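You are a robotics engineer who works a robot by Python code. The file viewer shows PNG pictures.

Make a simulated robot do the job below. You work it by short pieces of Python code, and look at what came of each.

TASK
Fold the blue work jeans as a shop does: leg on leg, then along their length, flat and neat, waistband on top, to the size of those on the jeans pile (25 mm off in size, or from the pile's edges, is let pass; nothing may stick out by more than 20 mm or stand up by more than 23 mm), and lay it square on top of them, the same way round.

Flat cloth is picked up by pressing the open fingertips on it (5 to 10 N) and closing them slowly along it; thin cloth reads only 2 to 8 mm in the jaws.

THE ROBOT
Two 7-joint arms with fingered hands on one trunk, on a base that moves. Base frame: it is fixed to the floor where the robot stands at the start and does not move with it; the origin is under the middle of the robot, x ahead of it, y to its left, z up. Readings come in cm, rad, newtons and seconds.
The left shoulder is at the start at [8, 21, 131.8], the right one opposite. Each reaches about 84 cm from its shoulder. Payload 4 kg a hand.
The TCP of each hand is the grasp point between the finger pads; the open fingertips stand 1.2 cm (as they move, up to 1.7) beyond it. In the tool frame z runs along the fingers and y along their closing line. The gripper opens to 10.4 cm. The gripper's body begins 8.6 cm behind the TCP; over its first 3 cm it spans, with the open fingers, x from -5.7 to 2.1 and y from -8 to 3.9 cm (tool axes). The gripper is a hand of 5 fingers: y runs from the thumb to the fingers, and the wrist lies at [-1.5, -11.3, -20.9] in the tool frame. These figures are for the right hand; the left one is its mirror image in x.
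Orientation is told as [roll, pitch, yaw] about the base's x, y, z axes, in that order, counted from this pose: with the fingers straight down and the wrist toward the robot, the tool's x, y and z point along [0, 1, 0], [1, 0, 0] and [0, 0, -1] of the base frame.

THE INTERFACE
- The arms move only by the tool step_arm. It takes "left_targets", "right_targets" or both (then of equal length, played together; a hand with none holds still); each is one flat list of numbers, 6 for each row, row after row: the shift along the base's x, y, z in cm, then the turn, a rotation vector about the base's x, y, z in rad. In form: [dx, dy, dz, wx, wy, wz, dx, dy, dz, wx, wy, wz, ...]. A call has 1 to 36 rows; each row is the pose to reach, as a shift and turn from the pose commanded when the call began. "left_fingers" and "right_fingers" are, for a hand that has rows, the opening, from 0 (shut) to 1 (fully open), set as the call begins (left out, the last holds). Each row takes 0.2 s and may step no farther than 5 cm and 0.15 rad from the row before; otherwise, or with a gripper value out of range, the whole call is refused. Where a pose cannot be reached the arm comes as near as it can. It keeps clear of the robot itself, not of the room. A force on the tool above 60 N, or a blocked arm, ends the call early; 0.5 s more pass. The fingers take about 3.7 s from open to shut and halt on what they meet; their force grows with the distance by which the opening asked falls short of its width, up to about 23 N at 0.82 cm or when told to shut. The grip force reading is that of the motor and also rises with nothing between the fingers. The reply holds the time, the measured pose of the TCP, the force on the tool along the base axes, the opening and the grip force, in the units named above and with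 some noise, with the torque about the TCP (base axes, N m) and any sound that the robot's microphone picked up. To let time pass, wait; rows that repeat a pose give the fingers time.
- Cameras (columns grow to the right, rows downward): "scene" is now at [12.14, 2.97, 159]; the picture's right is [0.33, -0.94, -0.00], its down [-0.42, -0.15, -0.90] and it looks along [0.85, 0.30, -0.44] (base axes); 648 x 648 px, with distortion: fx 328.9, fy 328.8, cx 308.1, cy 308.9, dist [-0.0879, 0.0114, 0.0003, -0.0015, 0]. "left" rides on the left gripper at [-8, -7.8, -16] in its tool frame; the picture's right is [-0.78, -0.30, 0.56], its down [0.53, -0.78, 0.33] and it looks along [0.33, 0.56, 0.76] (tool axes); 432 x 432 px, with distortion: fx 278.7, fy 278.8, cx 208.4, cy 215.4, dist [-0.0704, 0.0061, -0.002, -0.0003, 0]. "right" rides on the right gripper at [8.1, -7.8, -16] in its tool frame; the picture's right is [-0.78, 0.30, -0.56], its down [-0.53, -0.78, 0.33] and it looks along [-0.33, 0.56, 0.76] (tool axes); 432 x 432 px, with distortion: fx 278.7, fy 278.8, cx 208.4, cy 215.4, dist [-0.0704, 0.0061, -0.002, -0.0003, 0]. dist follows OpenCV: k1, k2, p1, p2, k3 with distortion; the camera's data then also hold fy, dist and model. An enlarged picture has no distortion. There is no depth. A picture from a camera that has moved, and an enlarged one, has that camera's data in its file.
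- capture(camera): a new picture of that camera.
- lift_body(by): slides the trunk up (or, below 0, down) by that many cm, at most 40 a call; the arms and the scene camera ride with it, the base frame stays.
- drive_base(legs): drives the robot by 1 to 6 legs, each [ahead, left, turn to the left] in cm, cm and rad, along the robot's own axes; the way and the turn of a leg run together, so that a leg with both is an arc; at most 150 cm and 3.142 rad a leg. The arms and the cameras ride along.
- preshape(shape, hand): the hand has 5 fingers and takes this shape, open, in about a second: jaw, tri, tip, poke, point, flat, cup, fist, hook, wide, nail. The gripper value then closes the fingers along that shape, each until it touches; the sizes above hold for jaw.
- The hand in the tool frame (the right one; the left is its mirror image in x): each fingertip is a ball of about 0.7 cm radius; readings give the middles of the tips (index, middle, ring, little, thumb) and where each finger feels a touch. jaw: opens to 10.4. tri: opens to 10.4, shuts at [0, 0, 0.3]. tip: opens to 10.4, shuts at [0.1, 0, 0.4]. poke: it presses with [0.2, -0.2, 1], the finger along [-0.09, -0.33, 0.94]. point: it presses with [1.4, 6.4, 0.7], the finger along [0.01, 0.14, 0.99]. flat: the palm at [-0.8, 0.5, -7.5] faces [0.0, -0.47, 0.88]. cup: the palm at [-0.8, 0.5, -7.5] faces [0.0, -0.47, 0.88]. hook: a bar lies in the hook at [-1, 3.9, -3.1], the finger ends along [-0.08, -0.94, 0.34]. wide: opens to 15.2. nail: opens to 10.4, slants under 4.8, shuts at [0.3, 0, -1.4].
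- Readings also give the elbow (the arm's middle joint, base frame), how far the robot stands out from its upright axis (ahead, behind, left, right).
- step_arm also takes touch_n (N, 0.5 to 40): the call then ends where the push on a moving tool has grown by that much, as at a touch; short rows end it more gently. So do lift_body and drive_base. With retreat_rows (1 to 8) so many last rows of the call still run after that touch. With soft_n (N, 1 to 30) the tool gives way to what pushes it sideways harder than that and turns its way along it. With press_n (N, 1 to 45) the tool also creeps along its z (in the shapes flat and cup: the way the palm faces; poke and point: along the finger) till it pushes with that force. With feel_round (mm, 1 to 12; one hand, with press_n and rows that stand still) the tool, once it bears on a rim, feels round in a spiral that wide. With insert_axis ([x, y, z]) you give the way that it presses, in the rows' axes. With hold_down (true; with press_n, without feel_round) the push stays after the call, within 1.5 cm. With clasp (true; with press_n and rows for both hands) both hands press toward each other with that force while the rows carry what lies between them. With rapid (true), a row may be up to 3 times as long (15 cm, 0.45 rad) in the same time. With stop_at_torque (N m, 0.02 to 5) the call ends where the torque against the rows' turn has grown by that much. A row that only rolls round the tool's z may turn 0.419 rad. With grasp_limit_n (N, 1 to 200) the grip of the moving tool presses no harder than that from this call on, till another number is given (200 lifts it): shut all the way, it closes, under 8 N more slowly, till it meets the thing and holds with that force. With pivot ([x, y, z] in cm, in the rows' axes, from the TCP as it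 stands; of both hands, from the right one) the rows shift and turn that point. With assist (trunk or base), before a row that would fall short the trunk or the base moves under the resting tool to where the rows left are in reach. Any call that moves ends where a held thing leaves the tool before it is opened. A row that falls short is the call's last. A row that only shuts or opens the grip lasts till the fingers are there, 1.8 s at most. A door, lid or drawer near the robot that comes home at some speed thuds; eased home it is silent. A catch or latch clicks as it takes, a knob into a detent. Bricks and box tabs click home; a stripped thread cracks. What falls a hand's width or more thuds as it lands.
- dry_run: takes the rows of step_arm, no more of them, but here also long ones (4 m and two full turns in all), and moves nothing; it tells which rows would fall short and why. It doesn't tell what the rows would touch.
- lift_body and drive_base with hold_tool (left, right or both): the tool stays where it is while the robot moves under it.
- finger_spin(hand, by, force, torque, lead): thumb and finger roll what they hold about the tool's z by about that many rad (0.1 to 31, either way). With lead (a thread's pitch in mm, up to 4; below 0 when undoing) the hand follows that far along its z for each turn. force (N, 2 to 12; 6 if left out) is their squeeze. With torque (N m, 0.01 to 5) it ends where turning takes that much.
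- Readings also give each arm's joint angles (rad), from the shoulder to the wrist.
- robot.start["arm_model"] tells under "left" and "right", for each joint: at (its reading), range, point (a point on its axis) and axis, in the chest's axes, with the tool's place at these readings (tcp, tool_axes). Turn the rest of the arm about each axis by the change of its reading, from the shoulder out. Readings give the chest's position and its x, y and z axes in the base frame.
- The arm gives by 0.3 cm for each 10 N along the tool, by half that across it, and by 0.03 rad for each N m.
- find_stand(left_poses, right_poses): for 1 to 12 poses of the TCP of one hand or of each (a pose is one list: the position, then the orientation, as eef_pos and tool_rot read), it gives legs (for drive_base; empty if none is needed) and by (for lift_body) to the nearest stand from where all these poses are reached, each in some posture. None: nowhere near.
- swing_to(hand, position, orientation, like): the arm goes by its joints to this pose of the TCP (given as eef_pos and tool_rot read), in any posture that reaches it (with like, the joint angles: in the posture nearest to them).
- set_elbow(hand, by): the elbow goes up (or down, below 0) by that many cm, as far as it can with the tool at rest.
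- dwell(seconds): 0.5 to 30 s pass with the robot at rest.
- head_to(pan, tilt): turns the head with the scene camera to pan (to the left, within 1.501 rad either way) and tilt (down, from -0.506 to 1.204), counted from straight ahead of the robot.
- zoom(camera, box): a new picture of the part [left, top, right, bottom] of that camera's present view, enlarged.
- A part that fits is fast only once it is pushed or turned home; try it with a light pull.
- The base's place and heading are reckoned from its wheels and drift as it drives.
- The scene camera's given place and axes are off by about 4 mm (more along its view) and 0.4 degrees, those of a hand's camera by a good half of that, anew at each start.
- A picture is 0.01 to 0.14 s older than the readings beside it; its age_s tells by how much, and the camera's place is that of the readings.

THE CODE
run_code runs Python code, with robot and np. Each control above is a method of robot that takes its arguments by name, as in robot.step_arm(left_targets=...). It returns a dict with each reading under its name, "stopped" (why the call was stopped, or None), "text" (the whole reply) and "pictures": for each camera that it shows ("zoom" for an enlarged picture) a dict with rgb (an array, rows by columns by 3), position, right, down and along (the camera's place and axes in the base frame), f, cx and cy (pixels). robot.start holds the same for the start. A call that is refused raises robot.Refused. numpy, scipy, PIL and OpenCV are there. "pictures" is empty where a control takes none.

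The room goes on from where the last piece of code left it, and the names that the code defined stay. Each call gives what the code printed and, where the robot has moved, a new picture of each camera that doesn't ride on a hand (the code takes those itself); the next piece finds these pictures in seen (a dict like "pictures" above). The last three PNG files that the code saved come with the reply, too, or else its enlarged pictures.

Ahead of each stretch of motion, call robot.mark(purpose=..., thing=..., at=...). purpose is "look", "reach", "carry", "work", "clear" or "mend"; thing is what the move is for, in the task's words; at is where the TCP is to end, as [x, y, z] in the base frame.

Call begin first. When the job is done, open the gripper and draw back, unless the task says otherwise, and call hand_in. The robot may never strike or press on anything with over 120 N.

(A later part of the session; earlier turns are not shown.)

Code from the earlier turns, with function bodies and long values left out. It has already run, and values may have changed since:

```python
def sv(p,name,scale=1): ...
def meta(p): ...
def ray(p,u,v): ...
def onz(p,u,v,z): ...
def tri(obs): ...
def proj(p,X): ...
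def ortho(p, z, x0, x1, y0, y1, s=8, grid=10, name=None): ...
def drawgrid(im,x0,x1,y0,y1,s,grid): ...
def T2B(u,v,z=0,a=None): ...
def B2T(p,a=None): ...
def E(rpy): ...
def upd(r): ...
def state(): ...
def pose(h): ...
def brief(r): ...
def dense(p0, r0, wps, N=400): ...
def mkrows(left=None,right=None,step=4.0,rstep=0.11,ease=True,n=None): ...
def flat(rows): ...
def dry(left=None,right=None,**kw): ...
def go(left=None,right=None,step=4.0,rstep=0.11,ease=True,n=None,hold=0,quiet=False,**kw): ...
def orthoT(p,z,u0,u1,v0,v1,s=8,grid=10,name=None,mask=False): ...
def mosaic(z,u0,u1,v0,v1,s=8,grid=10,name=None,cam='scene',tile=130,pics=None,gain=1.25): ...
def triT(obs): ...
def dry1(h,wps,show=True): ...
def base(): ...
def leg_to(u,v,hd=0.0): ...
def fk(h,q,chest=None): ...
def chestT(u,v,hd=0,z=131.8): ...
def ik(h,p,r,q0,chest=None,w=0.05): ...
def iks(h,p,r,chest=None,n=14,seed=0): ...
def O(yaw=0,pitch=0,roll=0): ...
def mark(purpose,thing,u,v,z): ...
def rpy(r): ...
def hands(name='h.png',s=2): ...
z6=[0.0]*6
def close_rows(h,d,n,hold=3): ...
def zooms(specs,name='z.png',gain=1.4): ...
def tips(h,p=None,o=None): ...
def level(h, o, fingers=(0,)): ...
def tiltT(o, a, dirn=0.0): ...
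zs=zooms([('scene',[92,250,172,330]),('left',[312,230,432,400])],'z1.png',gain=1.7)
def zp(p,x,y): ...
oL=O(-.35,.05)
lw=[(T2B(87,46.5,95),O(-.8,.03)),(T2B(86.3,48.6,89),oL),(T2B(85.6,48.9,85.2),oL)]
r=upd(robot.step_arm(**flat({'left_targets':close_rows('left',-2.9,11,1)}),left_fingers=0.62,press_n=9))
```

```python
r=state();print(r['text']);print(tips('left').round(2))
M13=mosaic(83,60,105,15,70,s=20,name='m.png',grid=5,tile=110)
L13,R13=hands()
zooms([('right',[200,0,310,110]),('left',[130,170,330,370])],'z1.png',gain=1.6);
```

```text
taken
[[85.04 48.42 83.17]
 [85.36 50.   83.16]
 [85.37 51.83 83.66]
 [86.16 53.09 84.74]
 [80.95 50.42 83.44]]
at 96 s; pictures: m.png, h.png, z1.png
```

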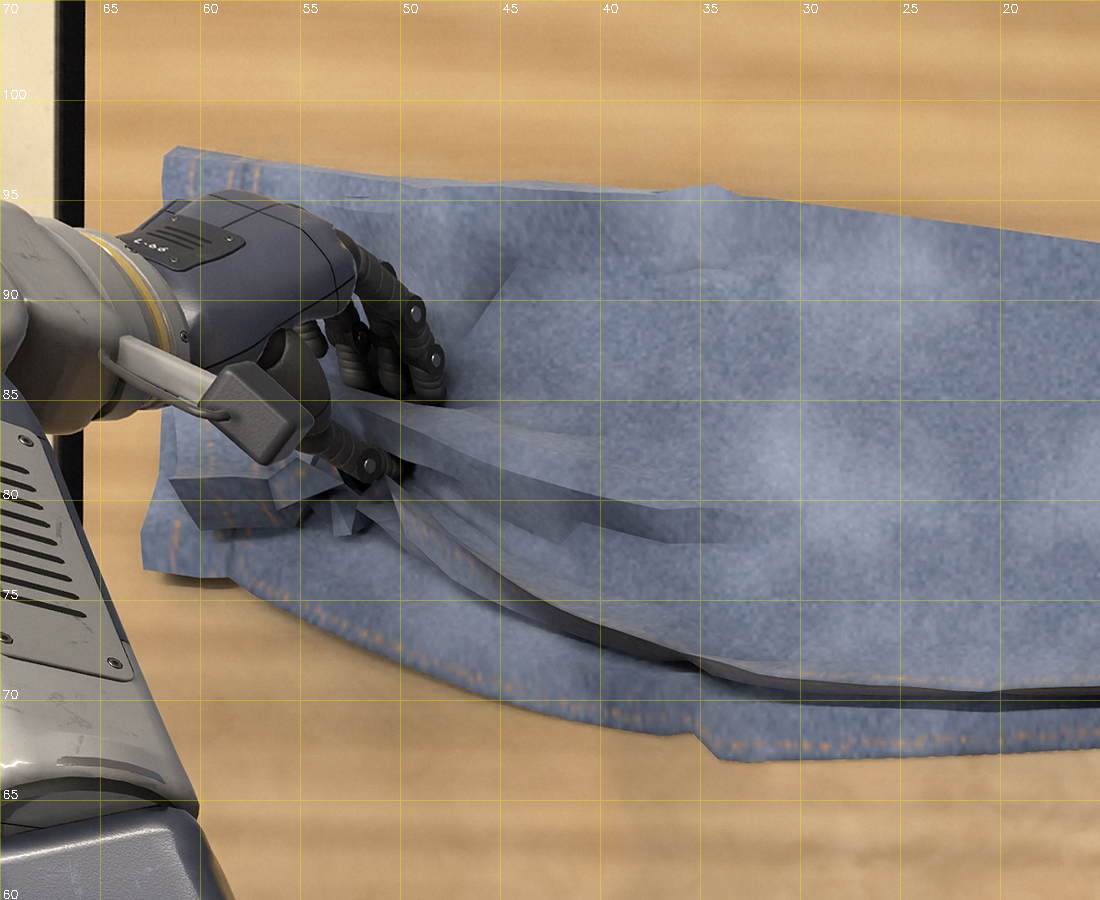

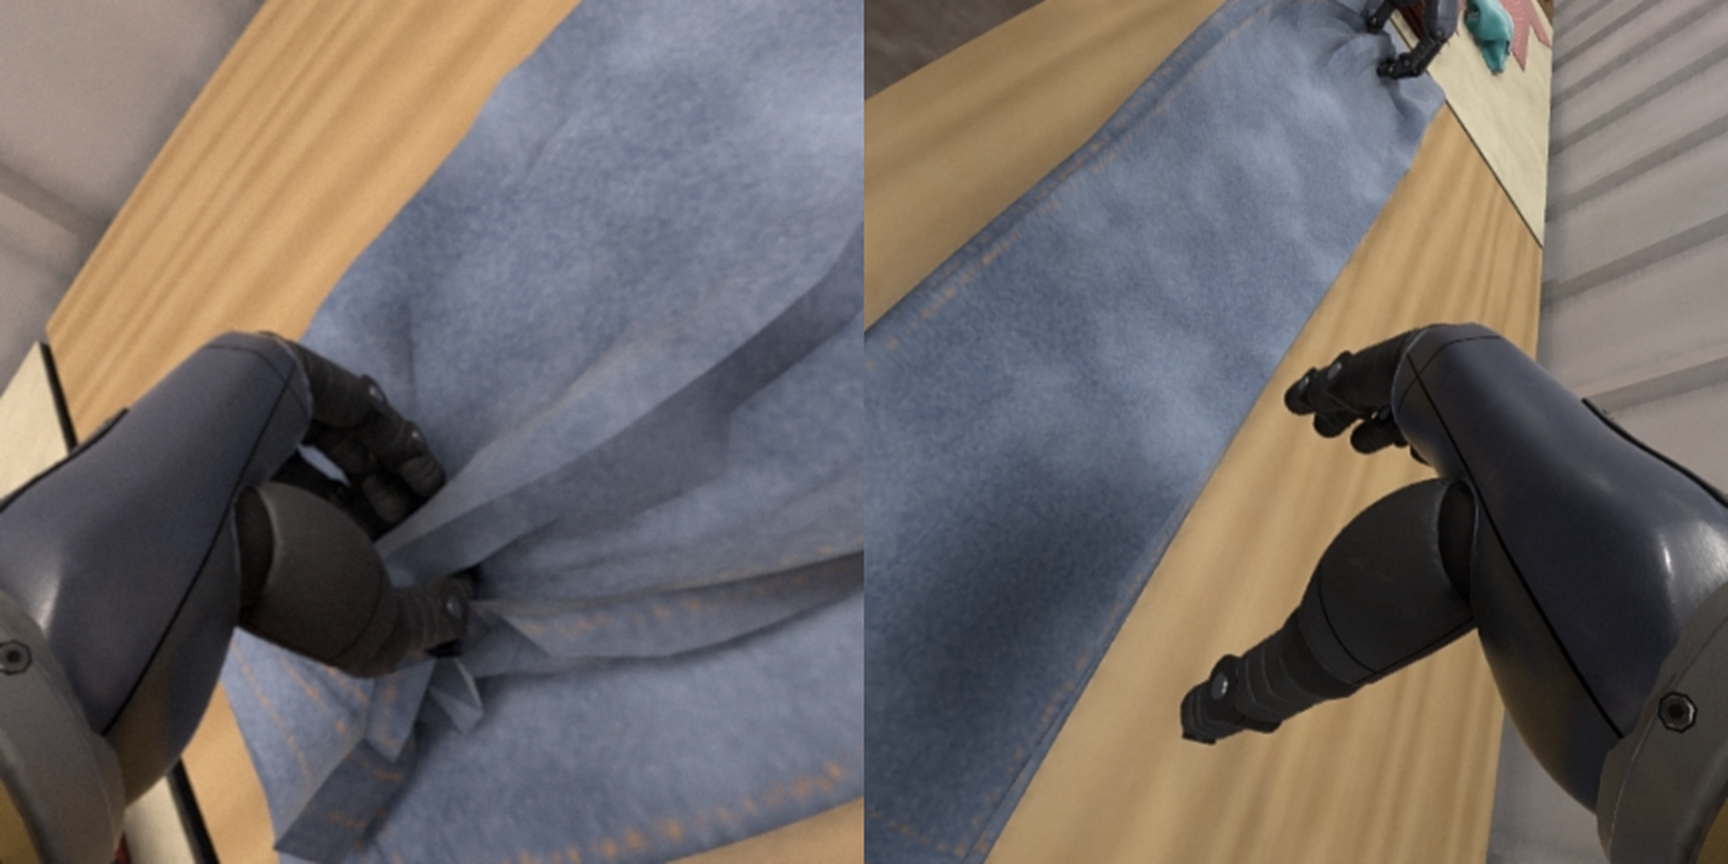

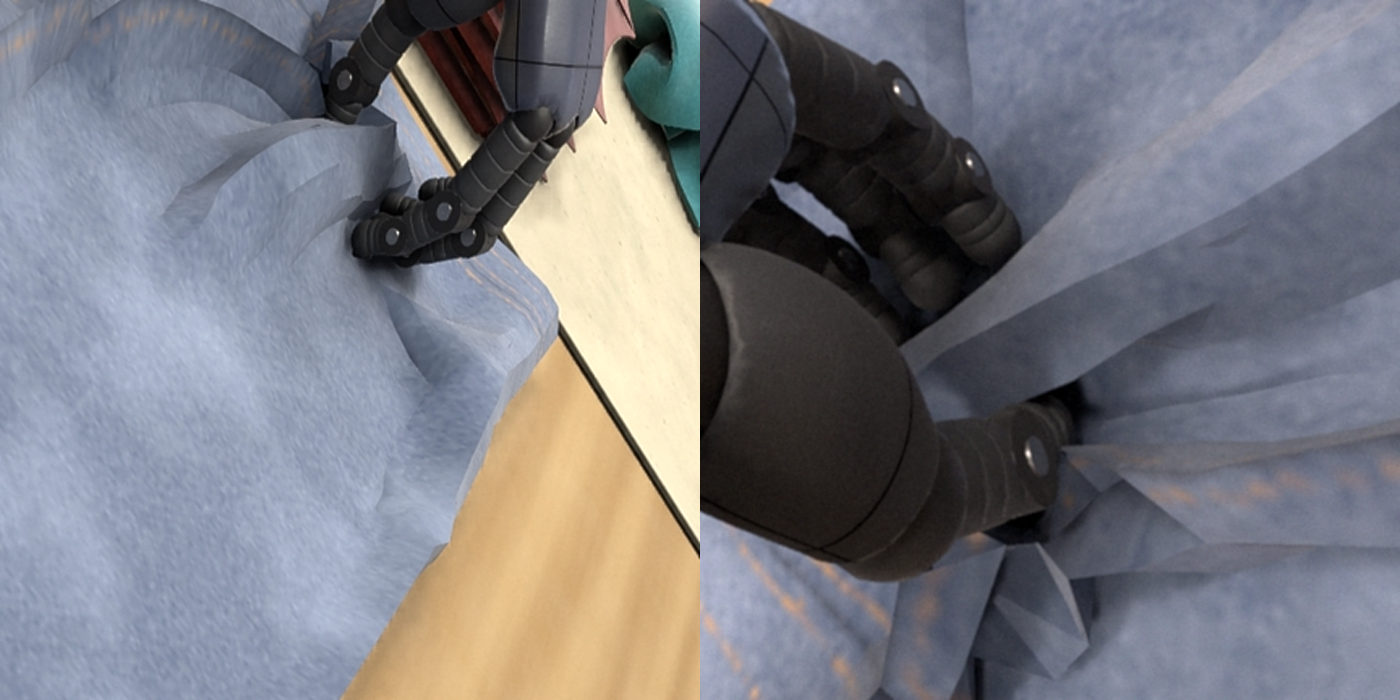

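```python
r=upd(robot.step_arm(left_targets=z6*9,left_fingers=0.66,press_n=4));brief(r);print(tips('left').round(2))
M13=mosaic(83,60,105,15,70,s=20,name='m.png',grid=5,tile=110)
L13,R13=hands()
zooms([('right',[200,0,310,110]),('left',[130,200,362,432])],'z1.png',gain=1.6);
```

```text
t 98.1 stopped: None
  left T [83.05 49.86 83.72] rot [-0.002, 0.04, -0.454] F [2.4, -0.8, 3.7] open 5.0 grip 0.3 elb [ 46.  43. 106.]
  right T [ 84.05 -26.08  99.02] rot [-0.148, 0.005, 1.496] F [1.3, 0.9, 1.9] open 9.86 grip 0.0 elb [ 54. -31. 113.]
  | left joints allow a turn about the tool's z of: [0.873, -2.793]
[[86.06 48.21 83.21]
 [86.36 49.84 83.32]
 [86.51 51.55 83.57]
 [87.18 53.   84.81]
 [80.18 50.91 83.63]]
at 98 s; pictures: scene, m.png, h.png, z1.png
```

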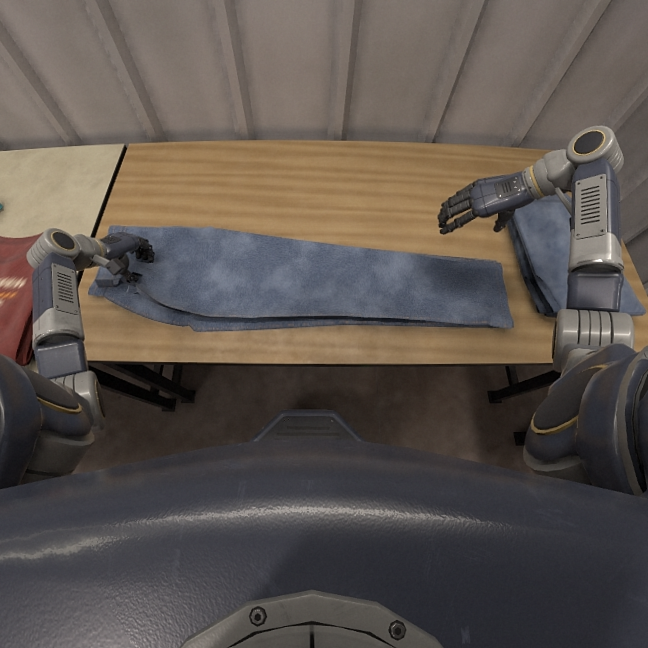

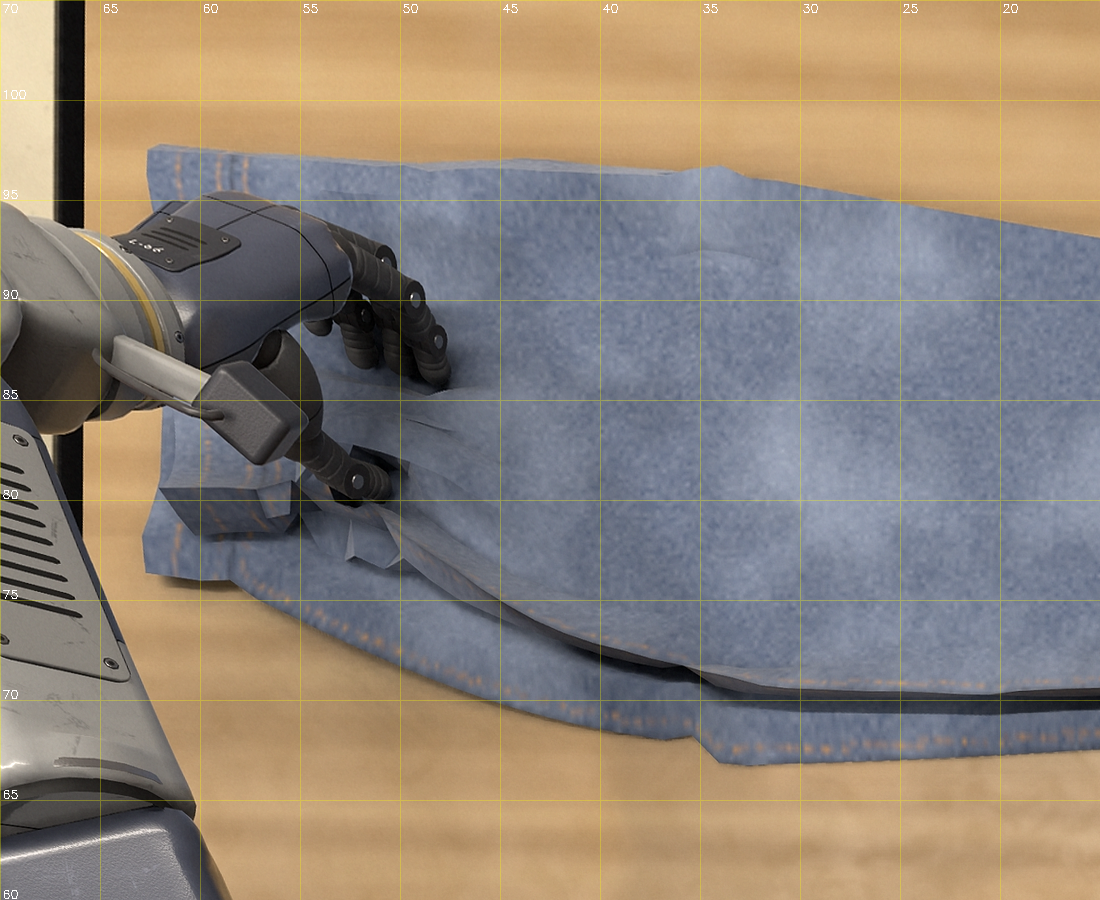

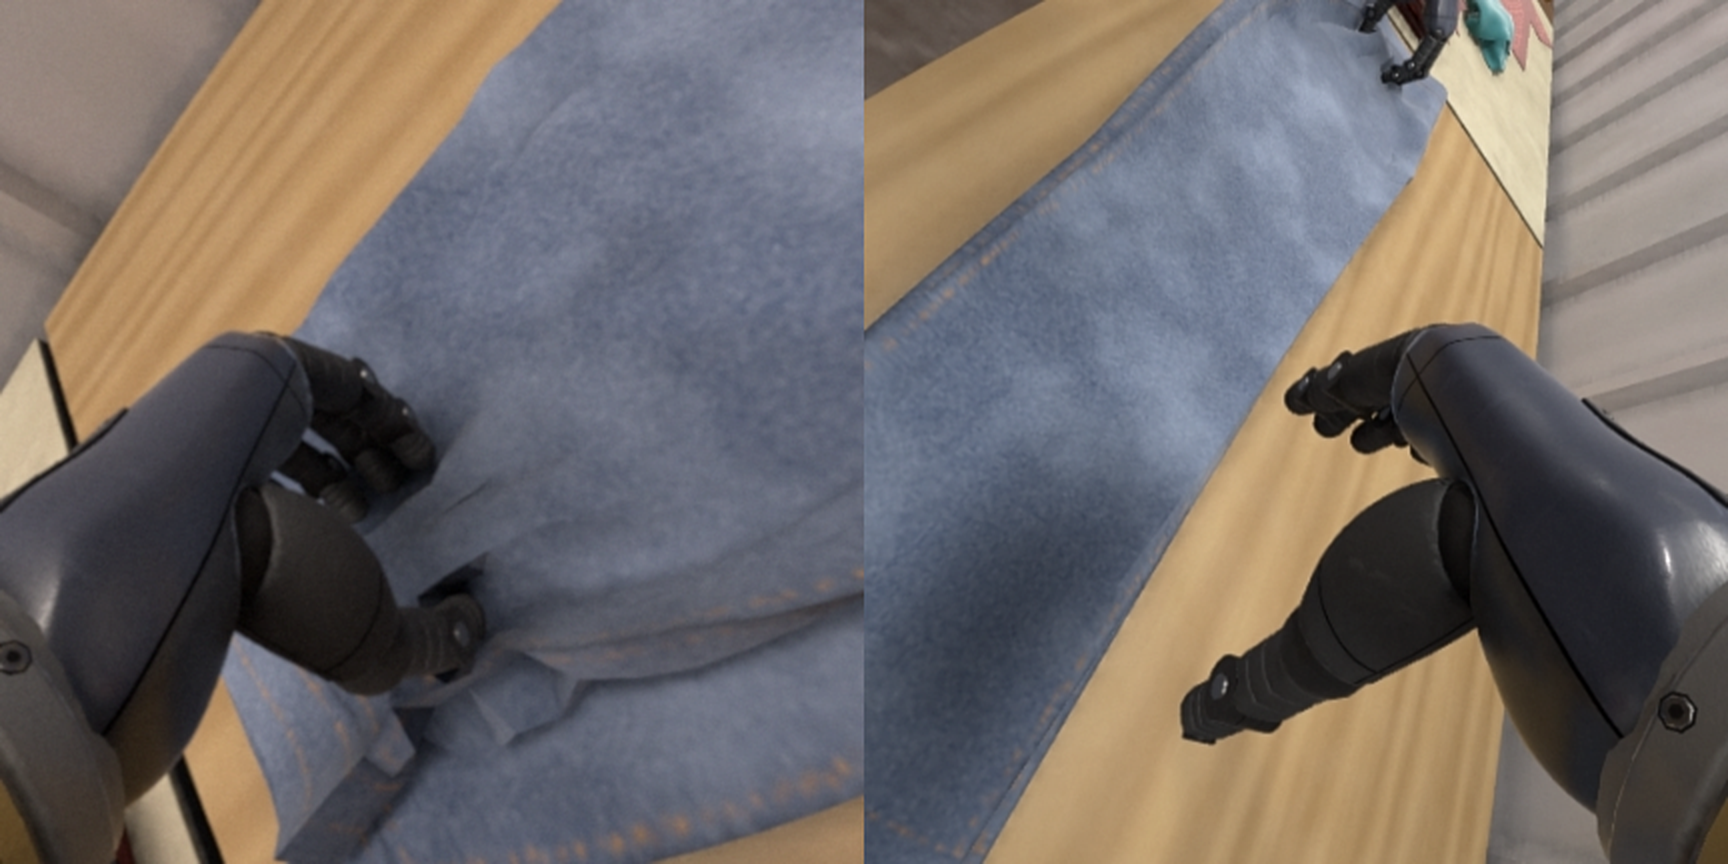

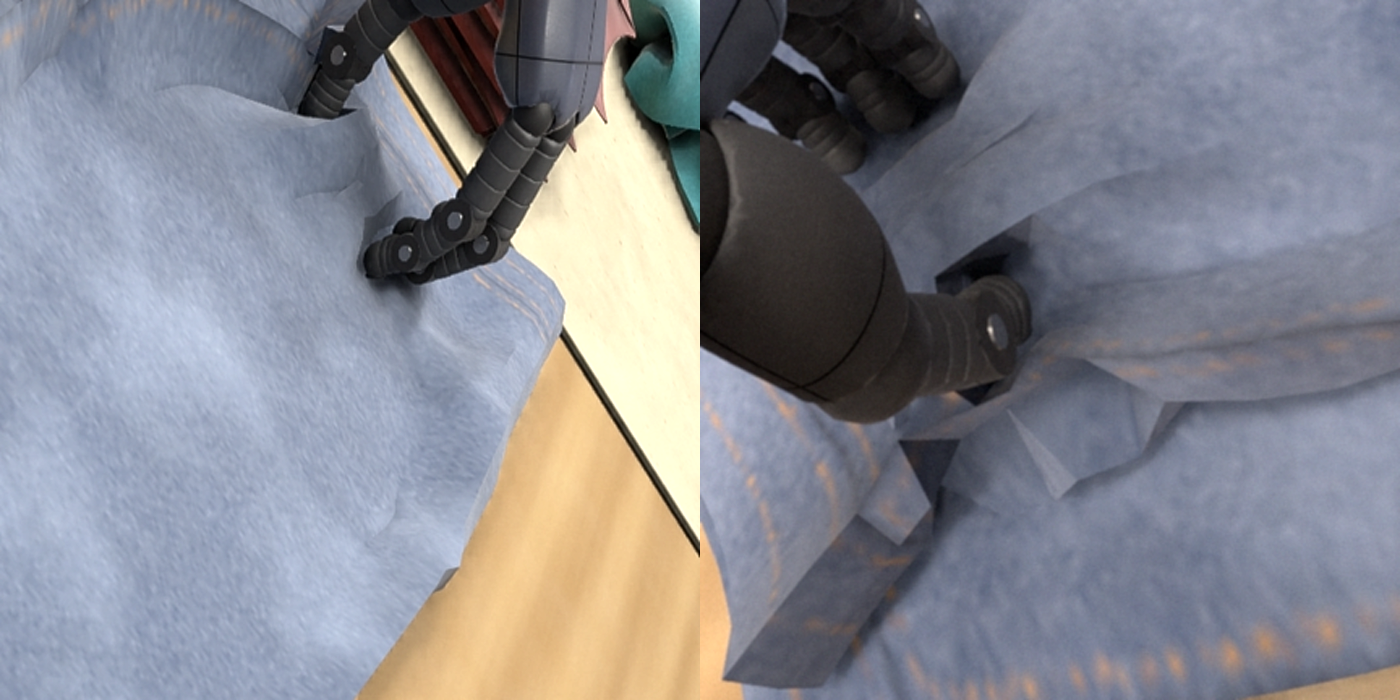

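```python
r=upd(robot.step_arm(**flat({'left_targets':close_rows('left',-1.6,12,2)}),left_fingers=1.0,press_n=4));brief(r);print(tips('left').round(2))
M13=mosaic(83,60,105,15,70,s=20,name='m.png',grid=5,tile=110)
L13,R13=hands()
zooms([('right',[200,0,310,110]),('left',[130,200,362,432])],'z1.png',gain=1.6);
```

```text
t 101.6 stopped: None
  left T [81.5  50.38 83.8 ] rot [0.0, 0.037, -0.455] F [5.0, -1.8, 4.0] open 10.39 grip 0.1 elb [ 45.  42. 106.]
  right T [ 84.04 -26.08  99.02] rot [-0.148, 0.005, 1.496] F [1.6, 2.1, 0.9] open 9.86 grip 0.0 elb [ 54. -31. 113.]
  | left joints allow a turn about the tool's z of: [1.047, -2.793]
[[86.92 47.81 83.3 ]
 [87.37 49.47 83.11]
 [87.95 50.97 83.59]
 [88.25 52.39 85.49]
 [75.81 52.42 83.88]]
at 102 s; pictures: scene, m.png, h.png, z1.png
```

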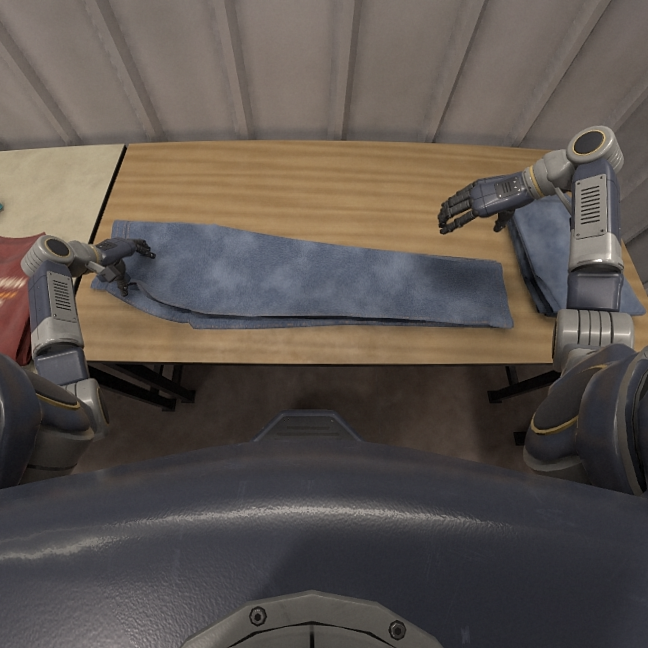

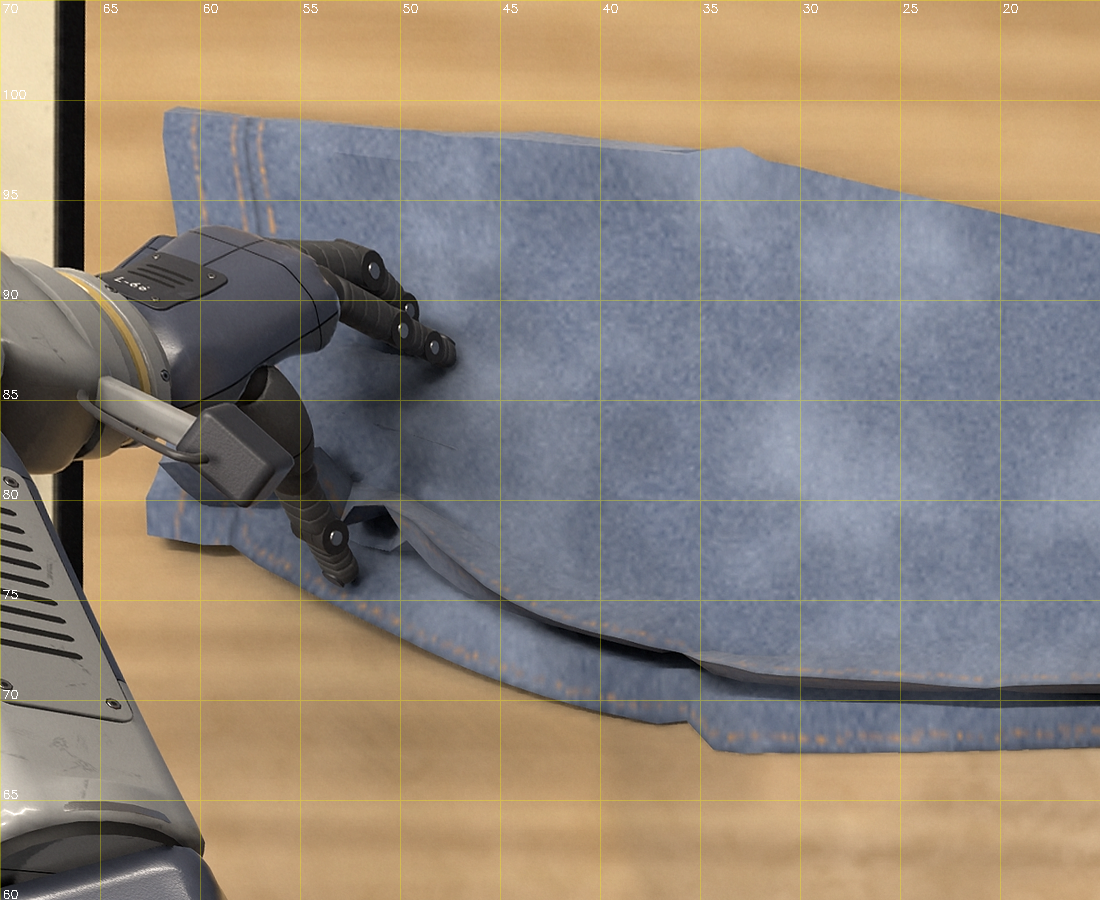

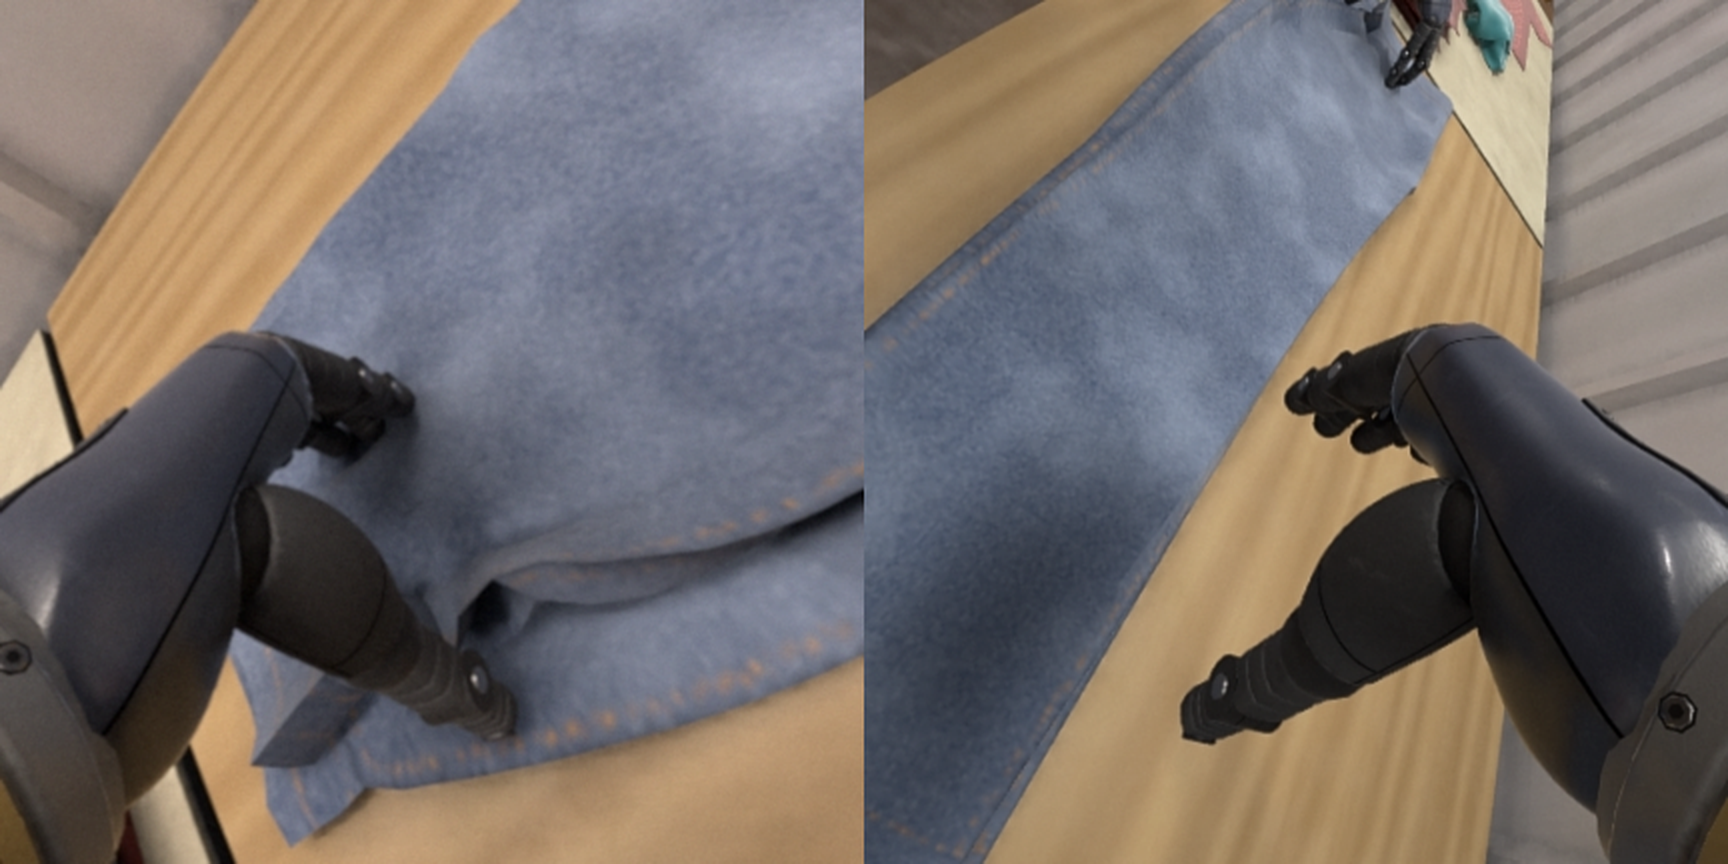

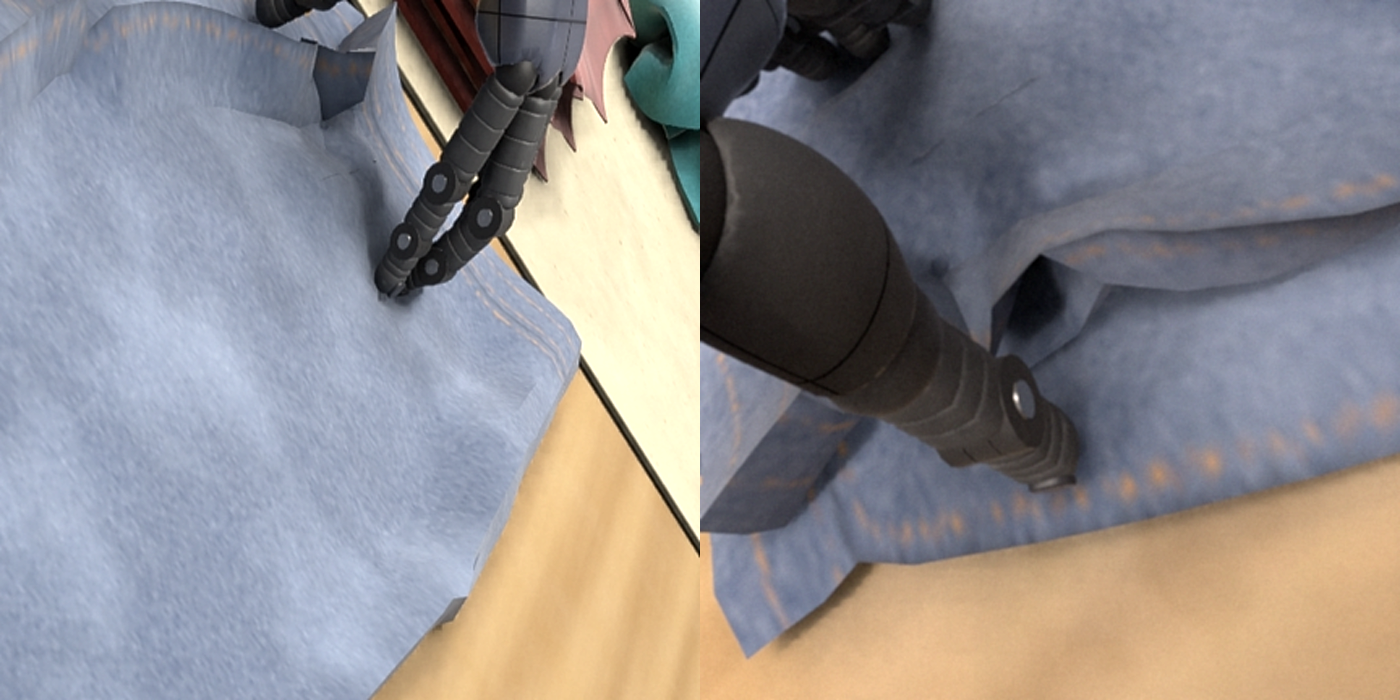

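```python
mark("mend","pleat near the waistband",69,47,91)
lw=[(T2B(81,50.3,88),O(-.35,0)),(T2B(75,48.5,93),O(-.3,-.45)),(T2B(69,47,91),O(-.2,-.9))]
d=dry(lw,None)
if 'every row is in reach' in d['text']: r=go(lw,None,left_fingers=.35);print(r['left_joint angles'])
M14=mosaic(83,60,105,15,70,s=20,name='m.png',grid=5,tile=110)
L14,R14=hands()
u,v=proj(L14,T2B(80,51,84));print(u,v)
zs=zooms([('scene',[92,250,172,330]),('left',[int(u-70),int(v-70),int(u+70),int(v+70)])],'z1.png',gain=1.7)
```

```text
12 rows: every row is in reach
left fingertips at the last pose, as now bent (base frame): [[77.2, 37.5, 95.3], [77.8, 39.1, 95.1], [78.0, 40.7, 95.3], [76.9, 42.6, 96.3], [70.2, 40.4, 85.9]]
t 105.1 stopped: None
  left T [68.87 47.12 90.7 ] rot [-0.002, -0.892, -0.314] F [1.1, -0.8, 1.5] open 3.75 grip 0.1 elb [ 40.  25. 102.]
  right T [ 84.06 -26.07  99.02] rot [-0.148, 0.005, 1.496] F [1.8, 1.1, 0.9] open 9.86 grip 0.0 elb [ 54. -31. 113.]
  | left joints allow a turn about the tool's z of: [1.745, -4.014]
[1.689, -0.063, -0.34, 1.326, 1.524, -1.541, -1.873]
226.88205821162163 303.6739564413168
at 105 s; pictures: scene, m.png, h.png, z1.png
```

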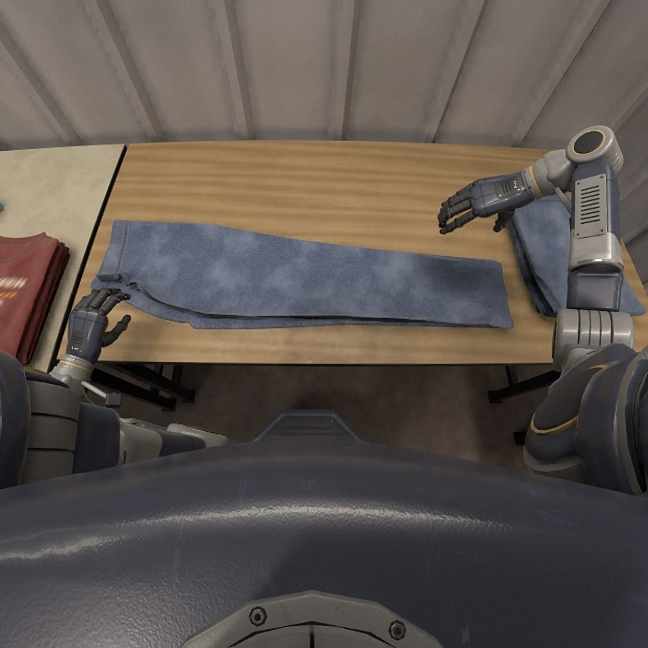

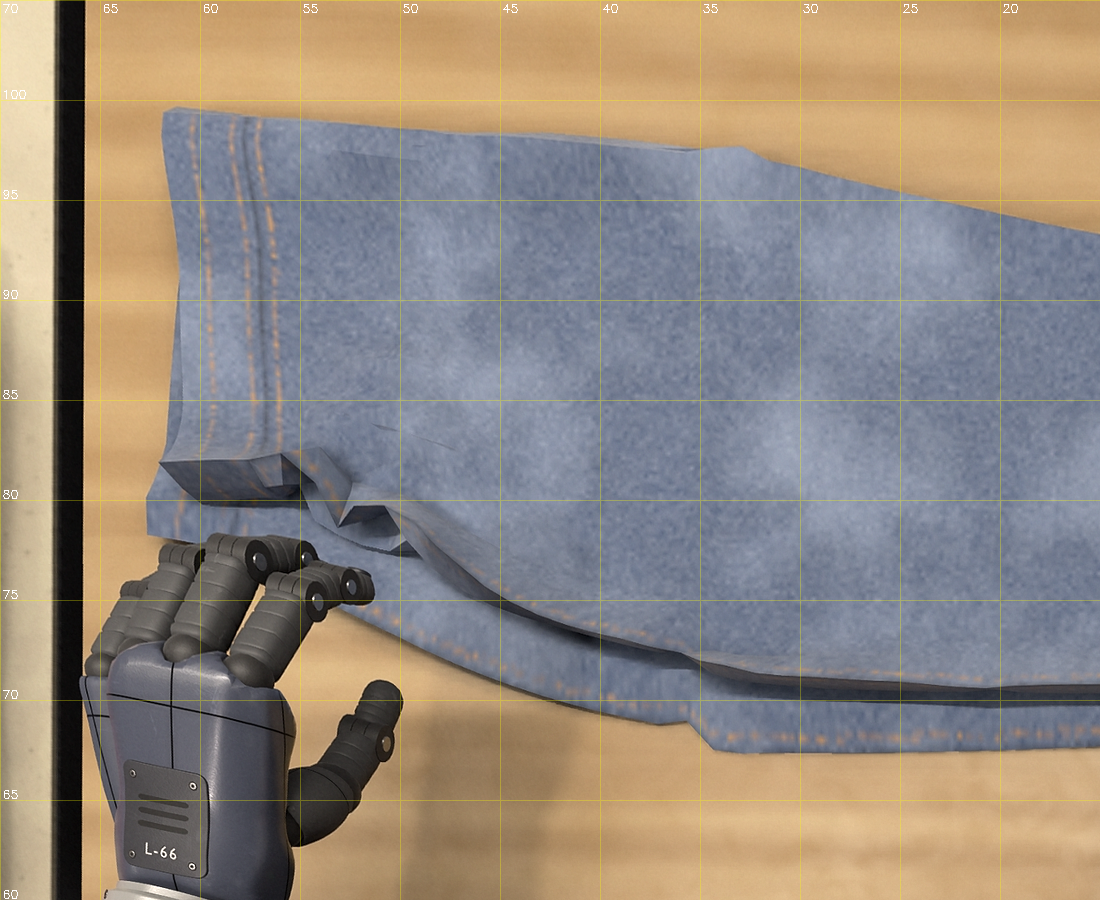

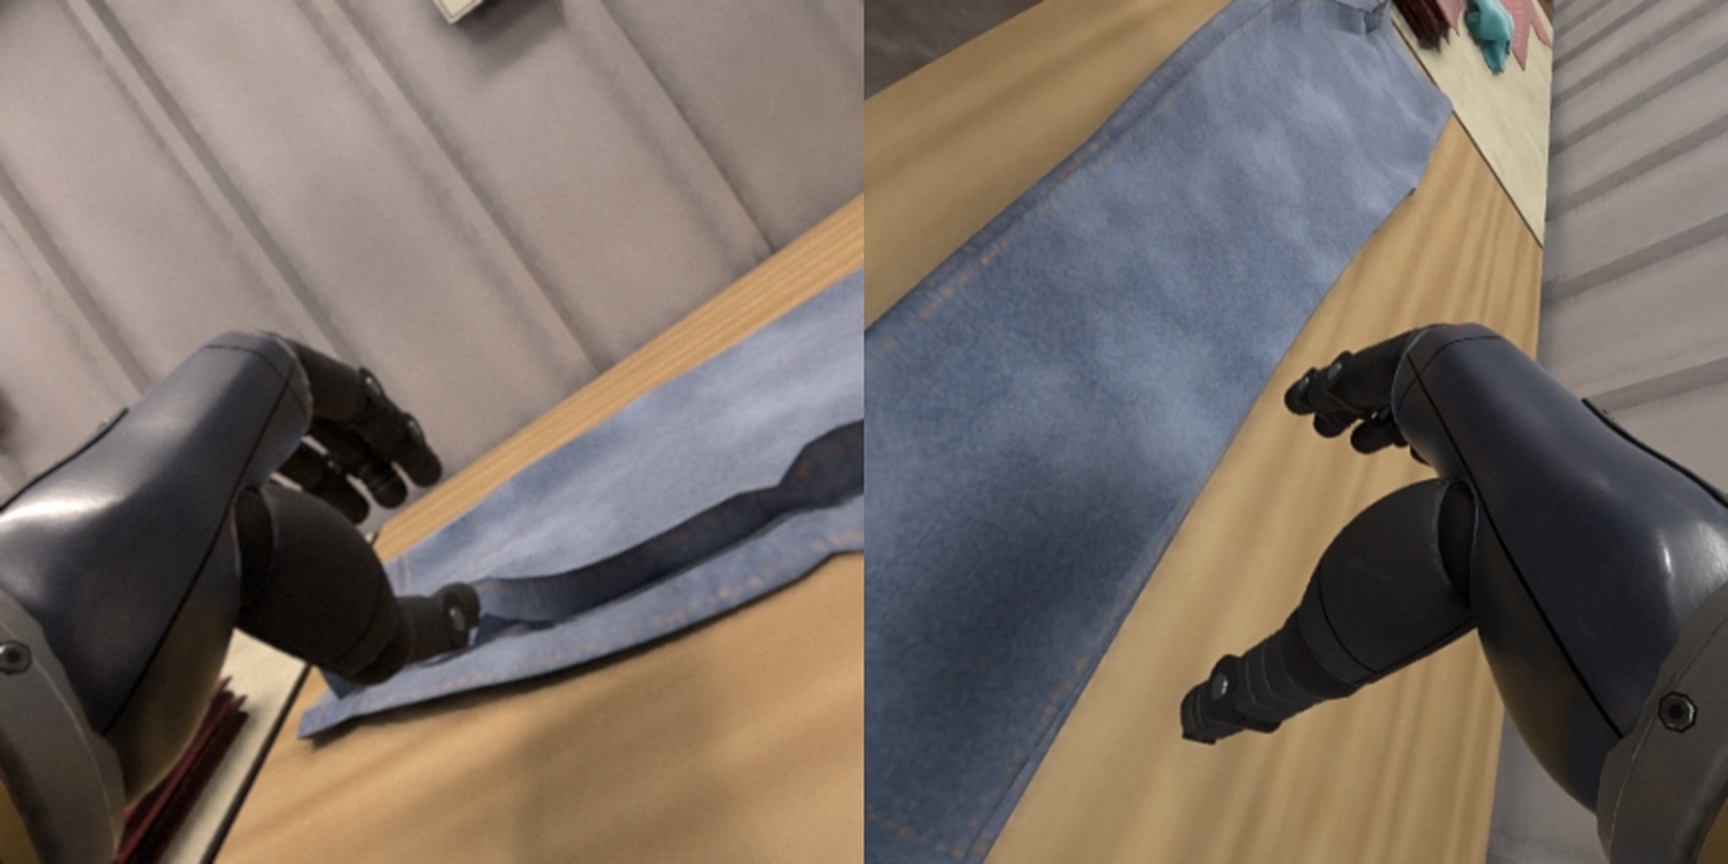

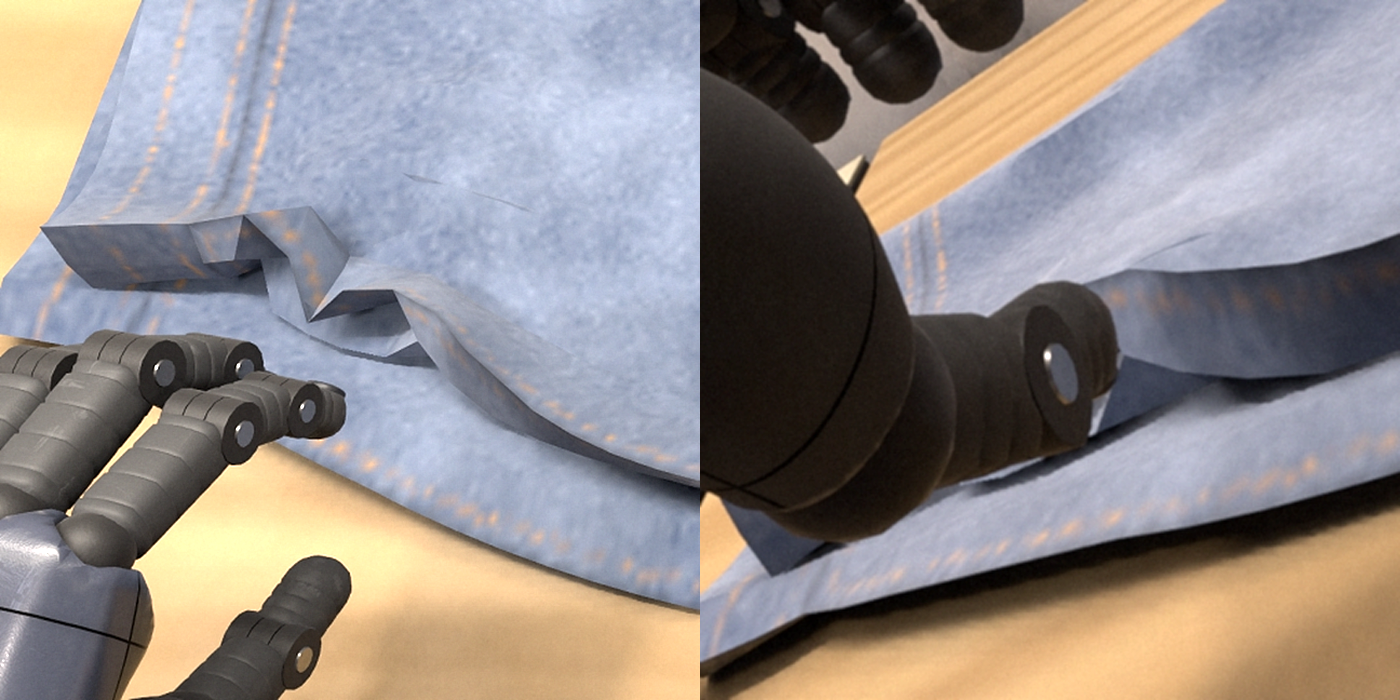

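```python
mark("mend","pleat near the waistband",84,8,99)
zsA=zs[0]
r=upd(robot.drive_base(legs=[leg_to(33,42)],hold_tool='left'));brief(r);print(base(),r['left_joint angles'])
M15=mosaic(83,60,105,15,70,s=20,name='m.png',grid=5,tile=110)
u,v=proj(M15[0],T2B(80,53,84));print(u,v)
zs=zooms([('scene',[int(u-40),int(v-40),int(u+40),int(v+40)])],'z1.png',gain=1.7)
L15,R15=hands()
```

```text
t 112.3 stopped: None
  left T [69.15 47.19 90.67] rot [-0.002, -0.89, -0.314] F [0.8, 0.5, 0.2] open 3.75 grip 0.1 elb [ 41.  36. 119.]
  right T [85.48  8.2  98.99] rot [-0.148, 0.005, 1.496] F [2.0, -1.1, 1.1] open 9.86 grip 0.1 elb [ 56.   3. 113.]
(np.float64(33.0191469464145), np.float64(42.17971591809368), 0.0020000000000000018) [1.562, -1.052, -0.188, 1.621, 1.377, -1.464, -2.548]
262.6108357372714 284.2678763838369
at 112 s; pictures: scene, m.png, z1.png, h.png
```

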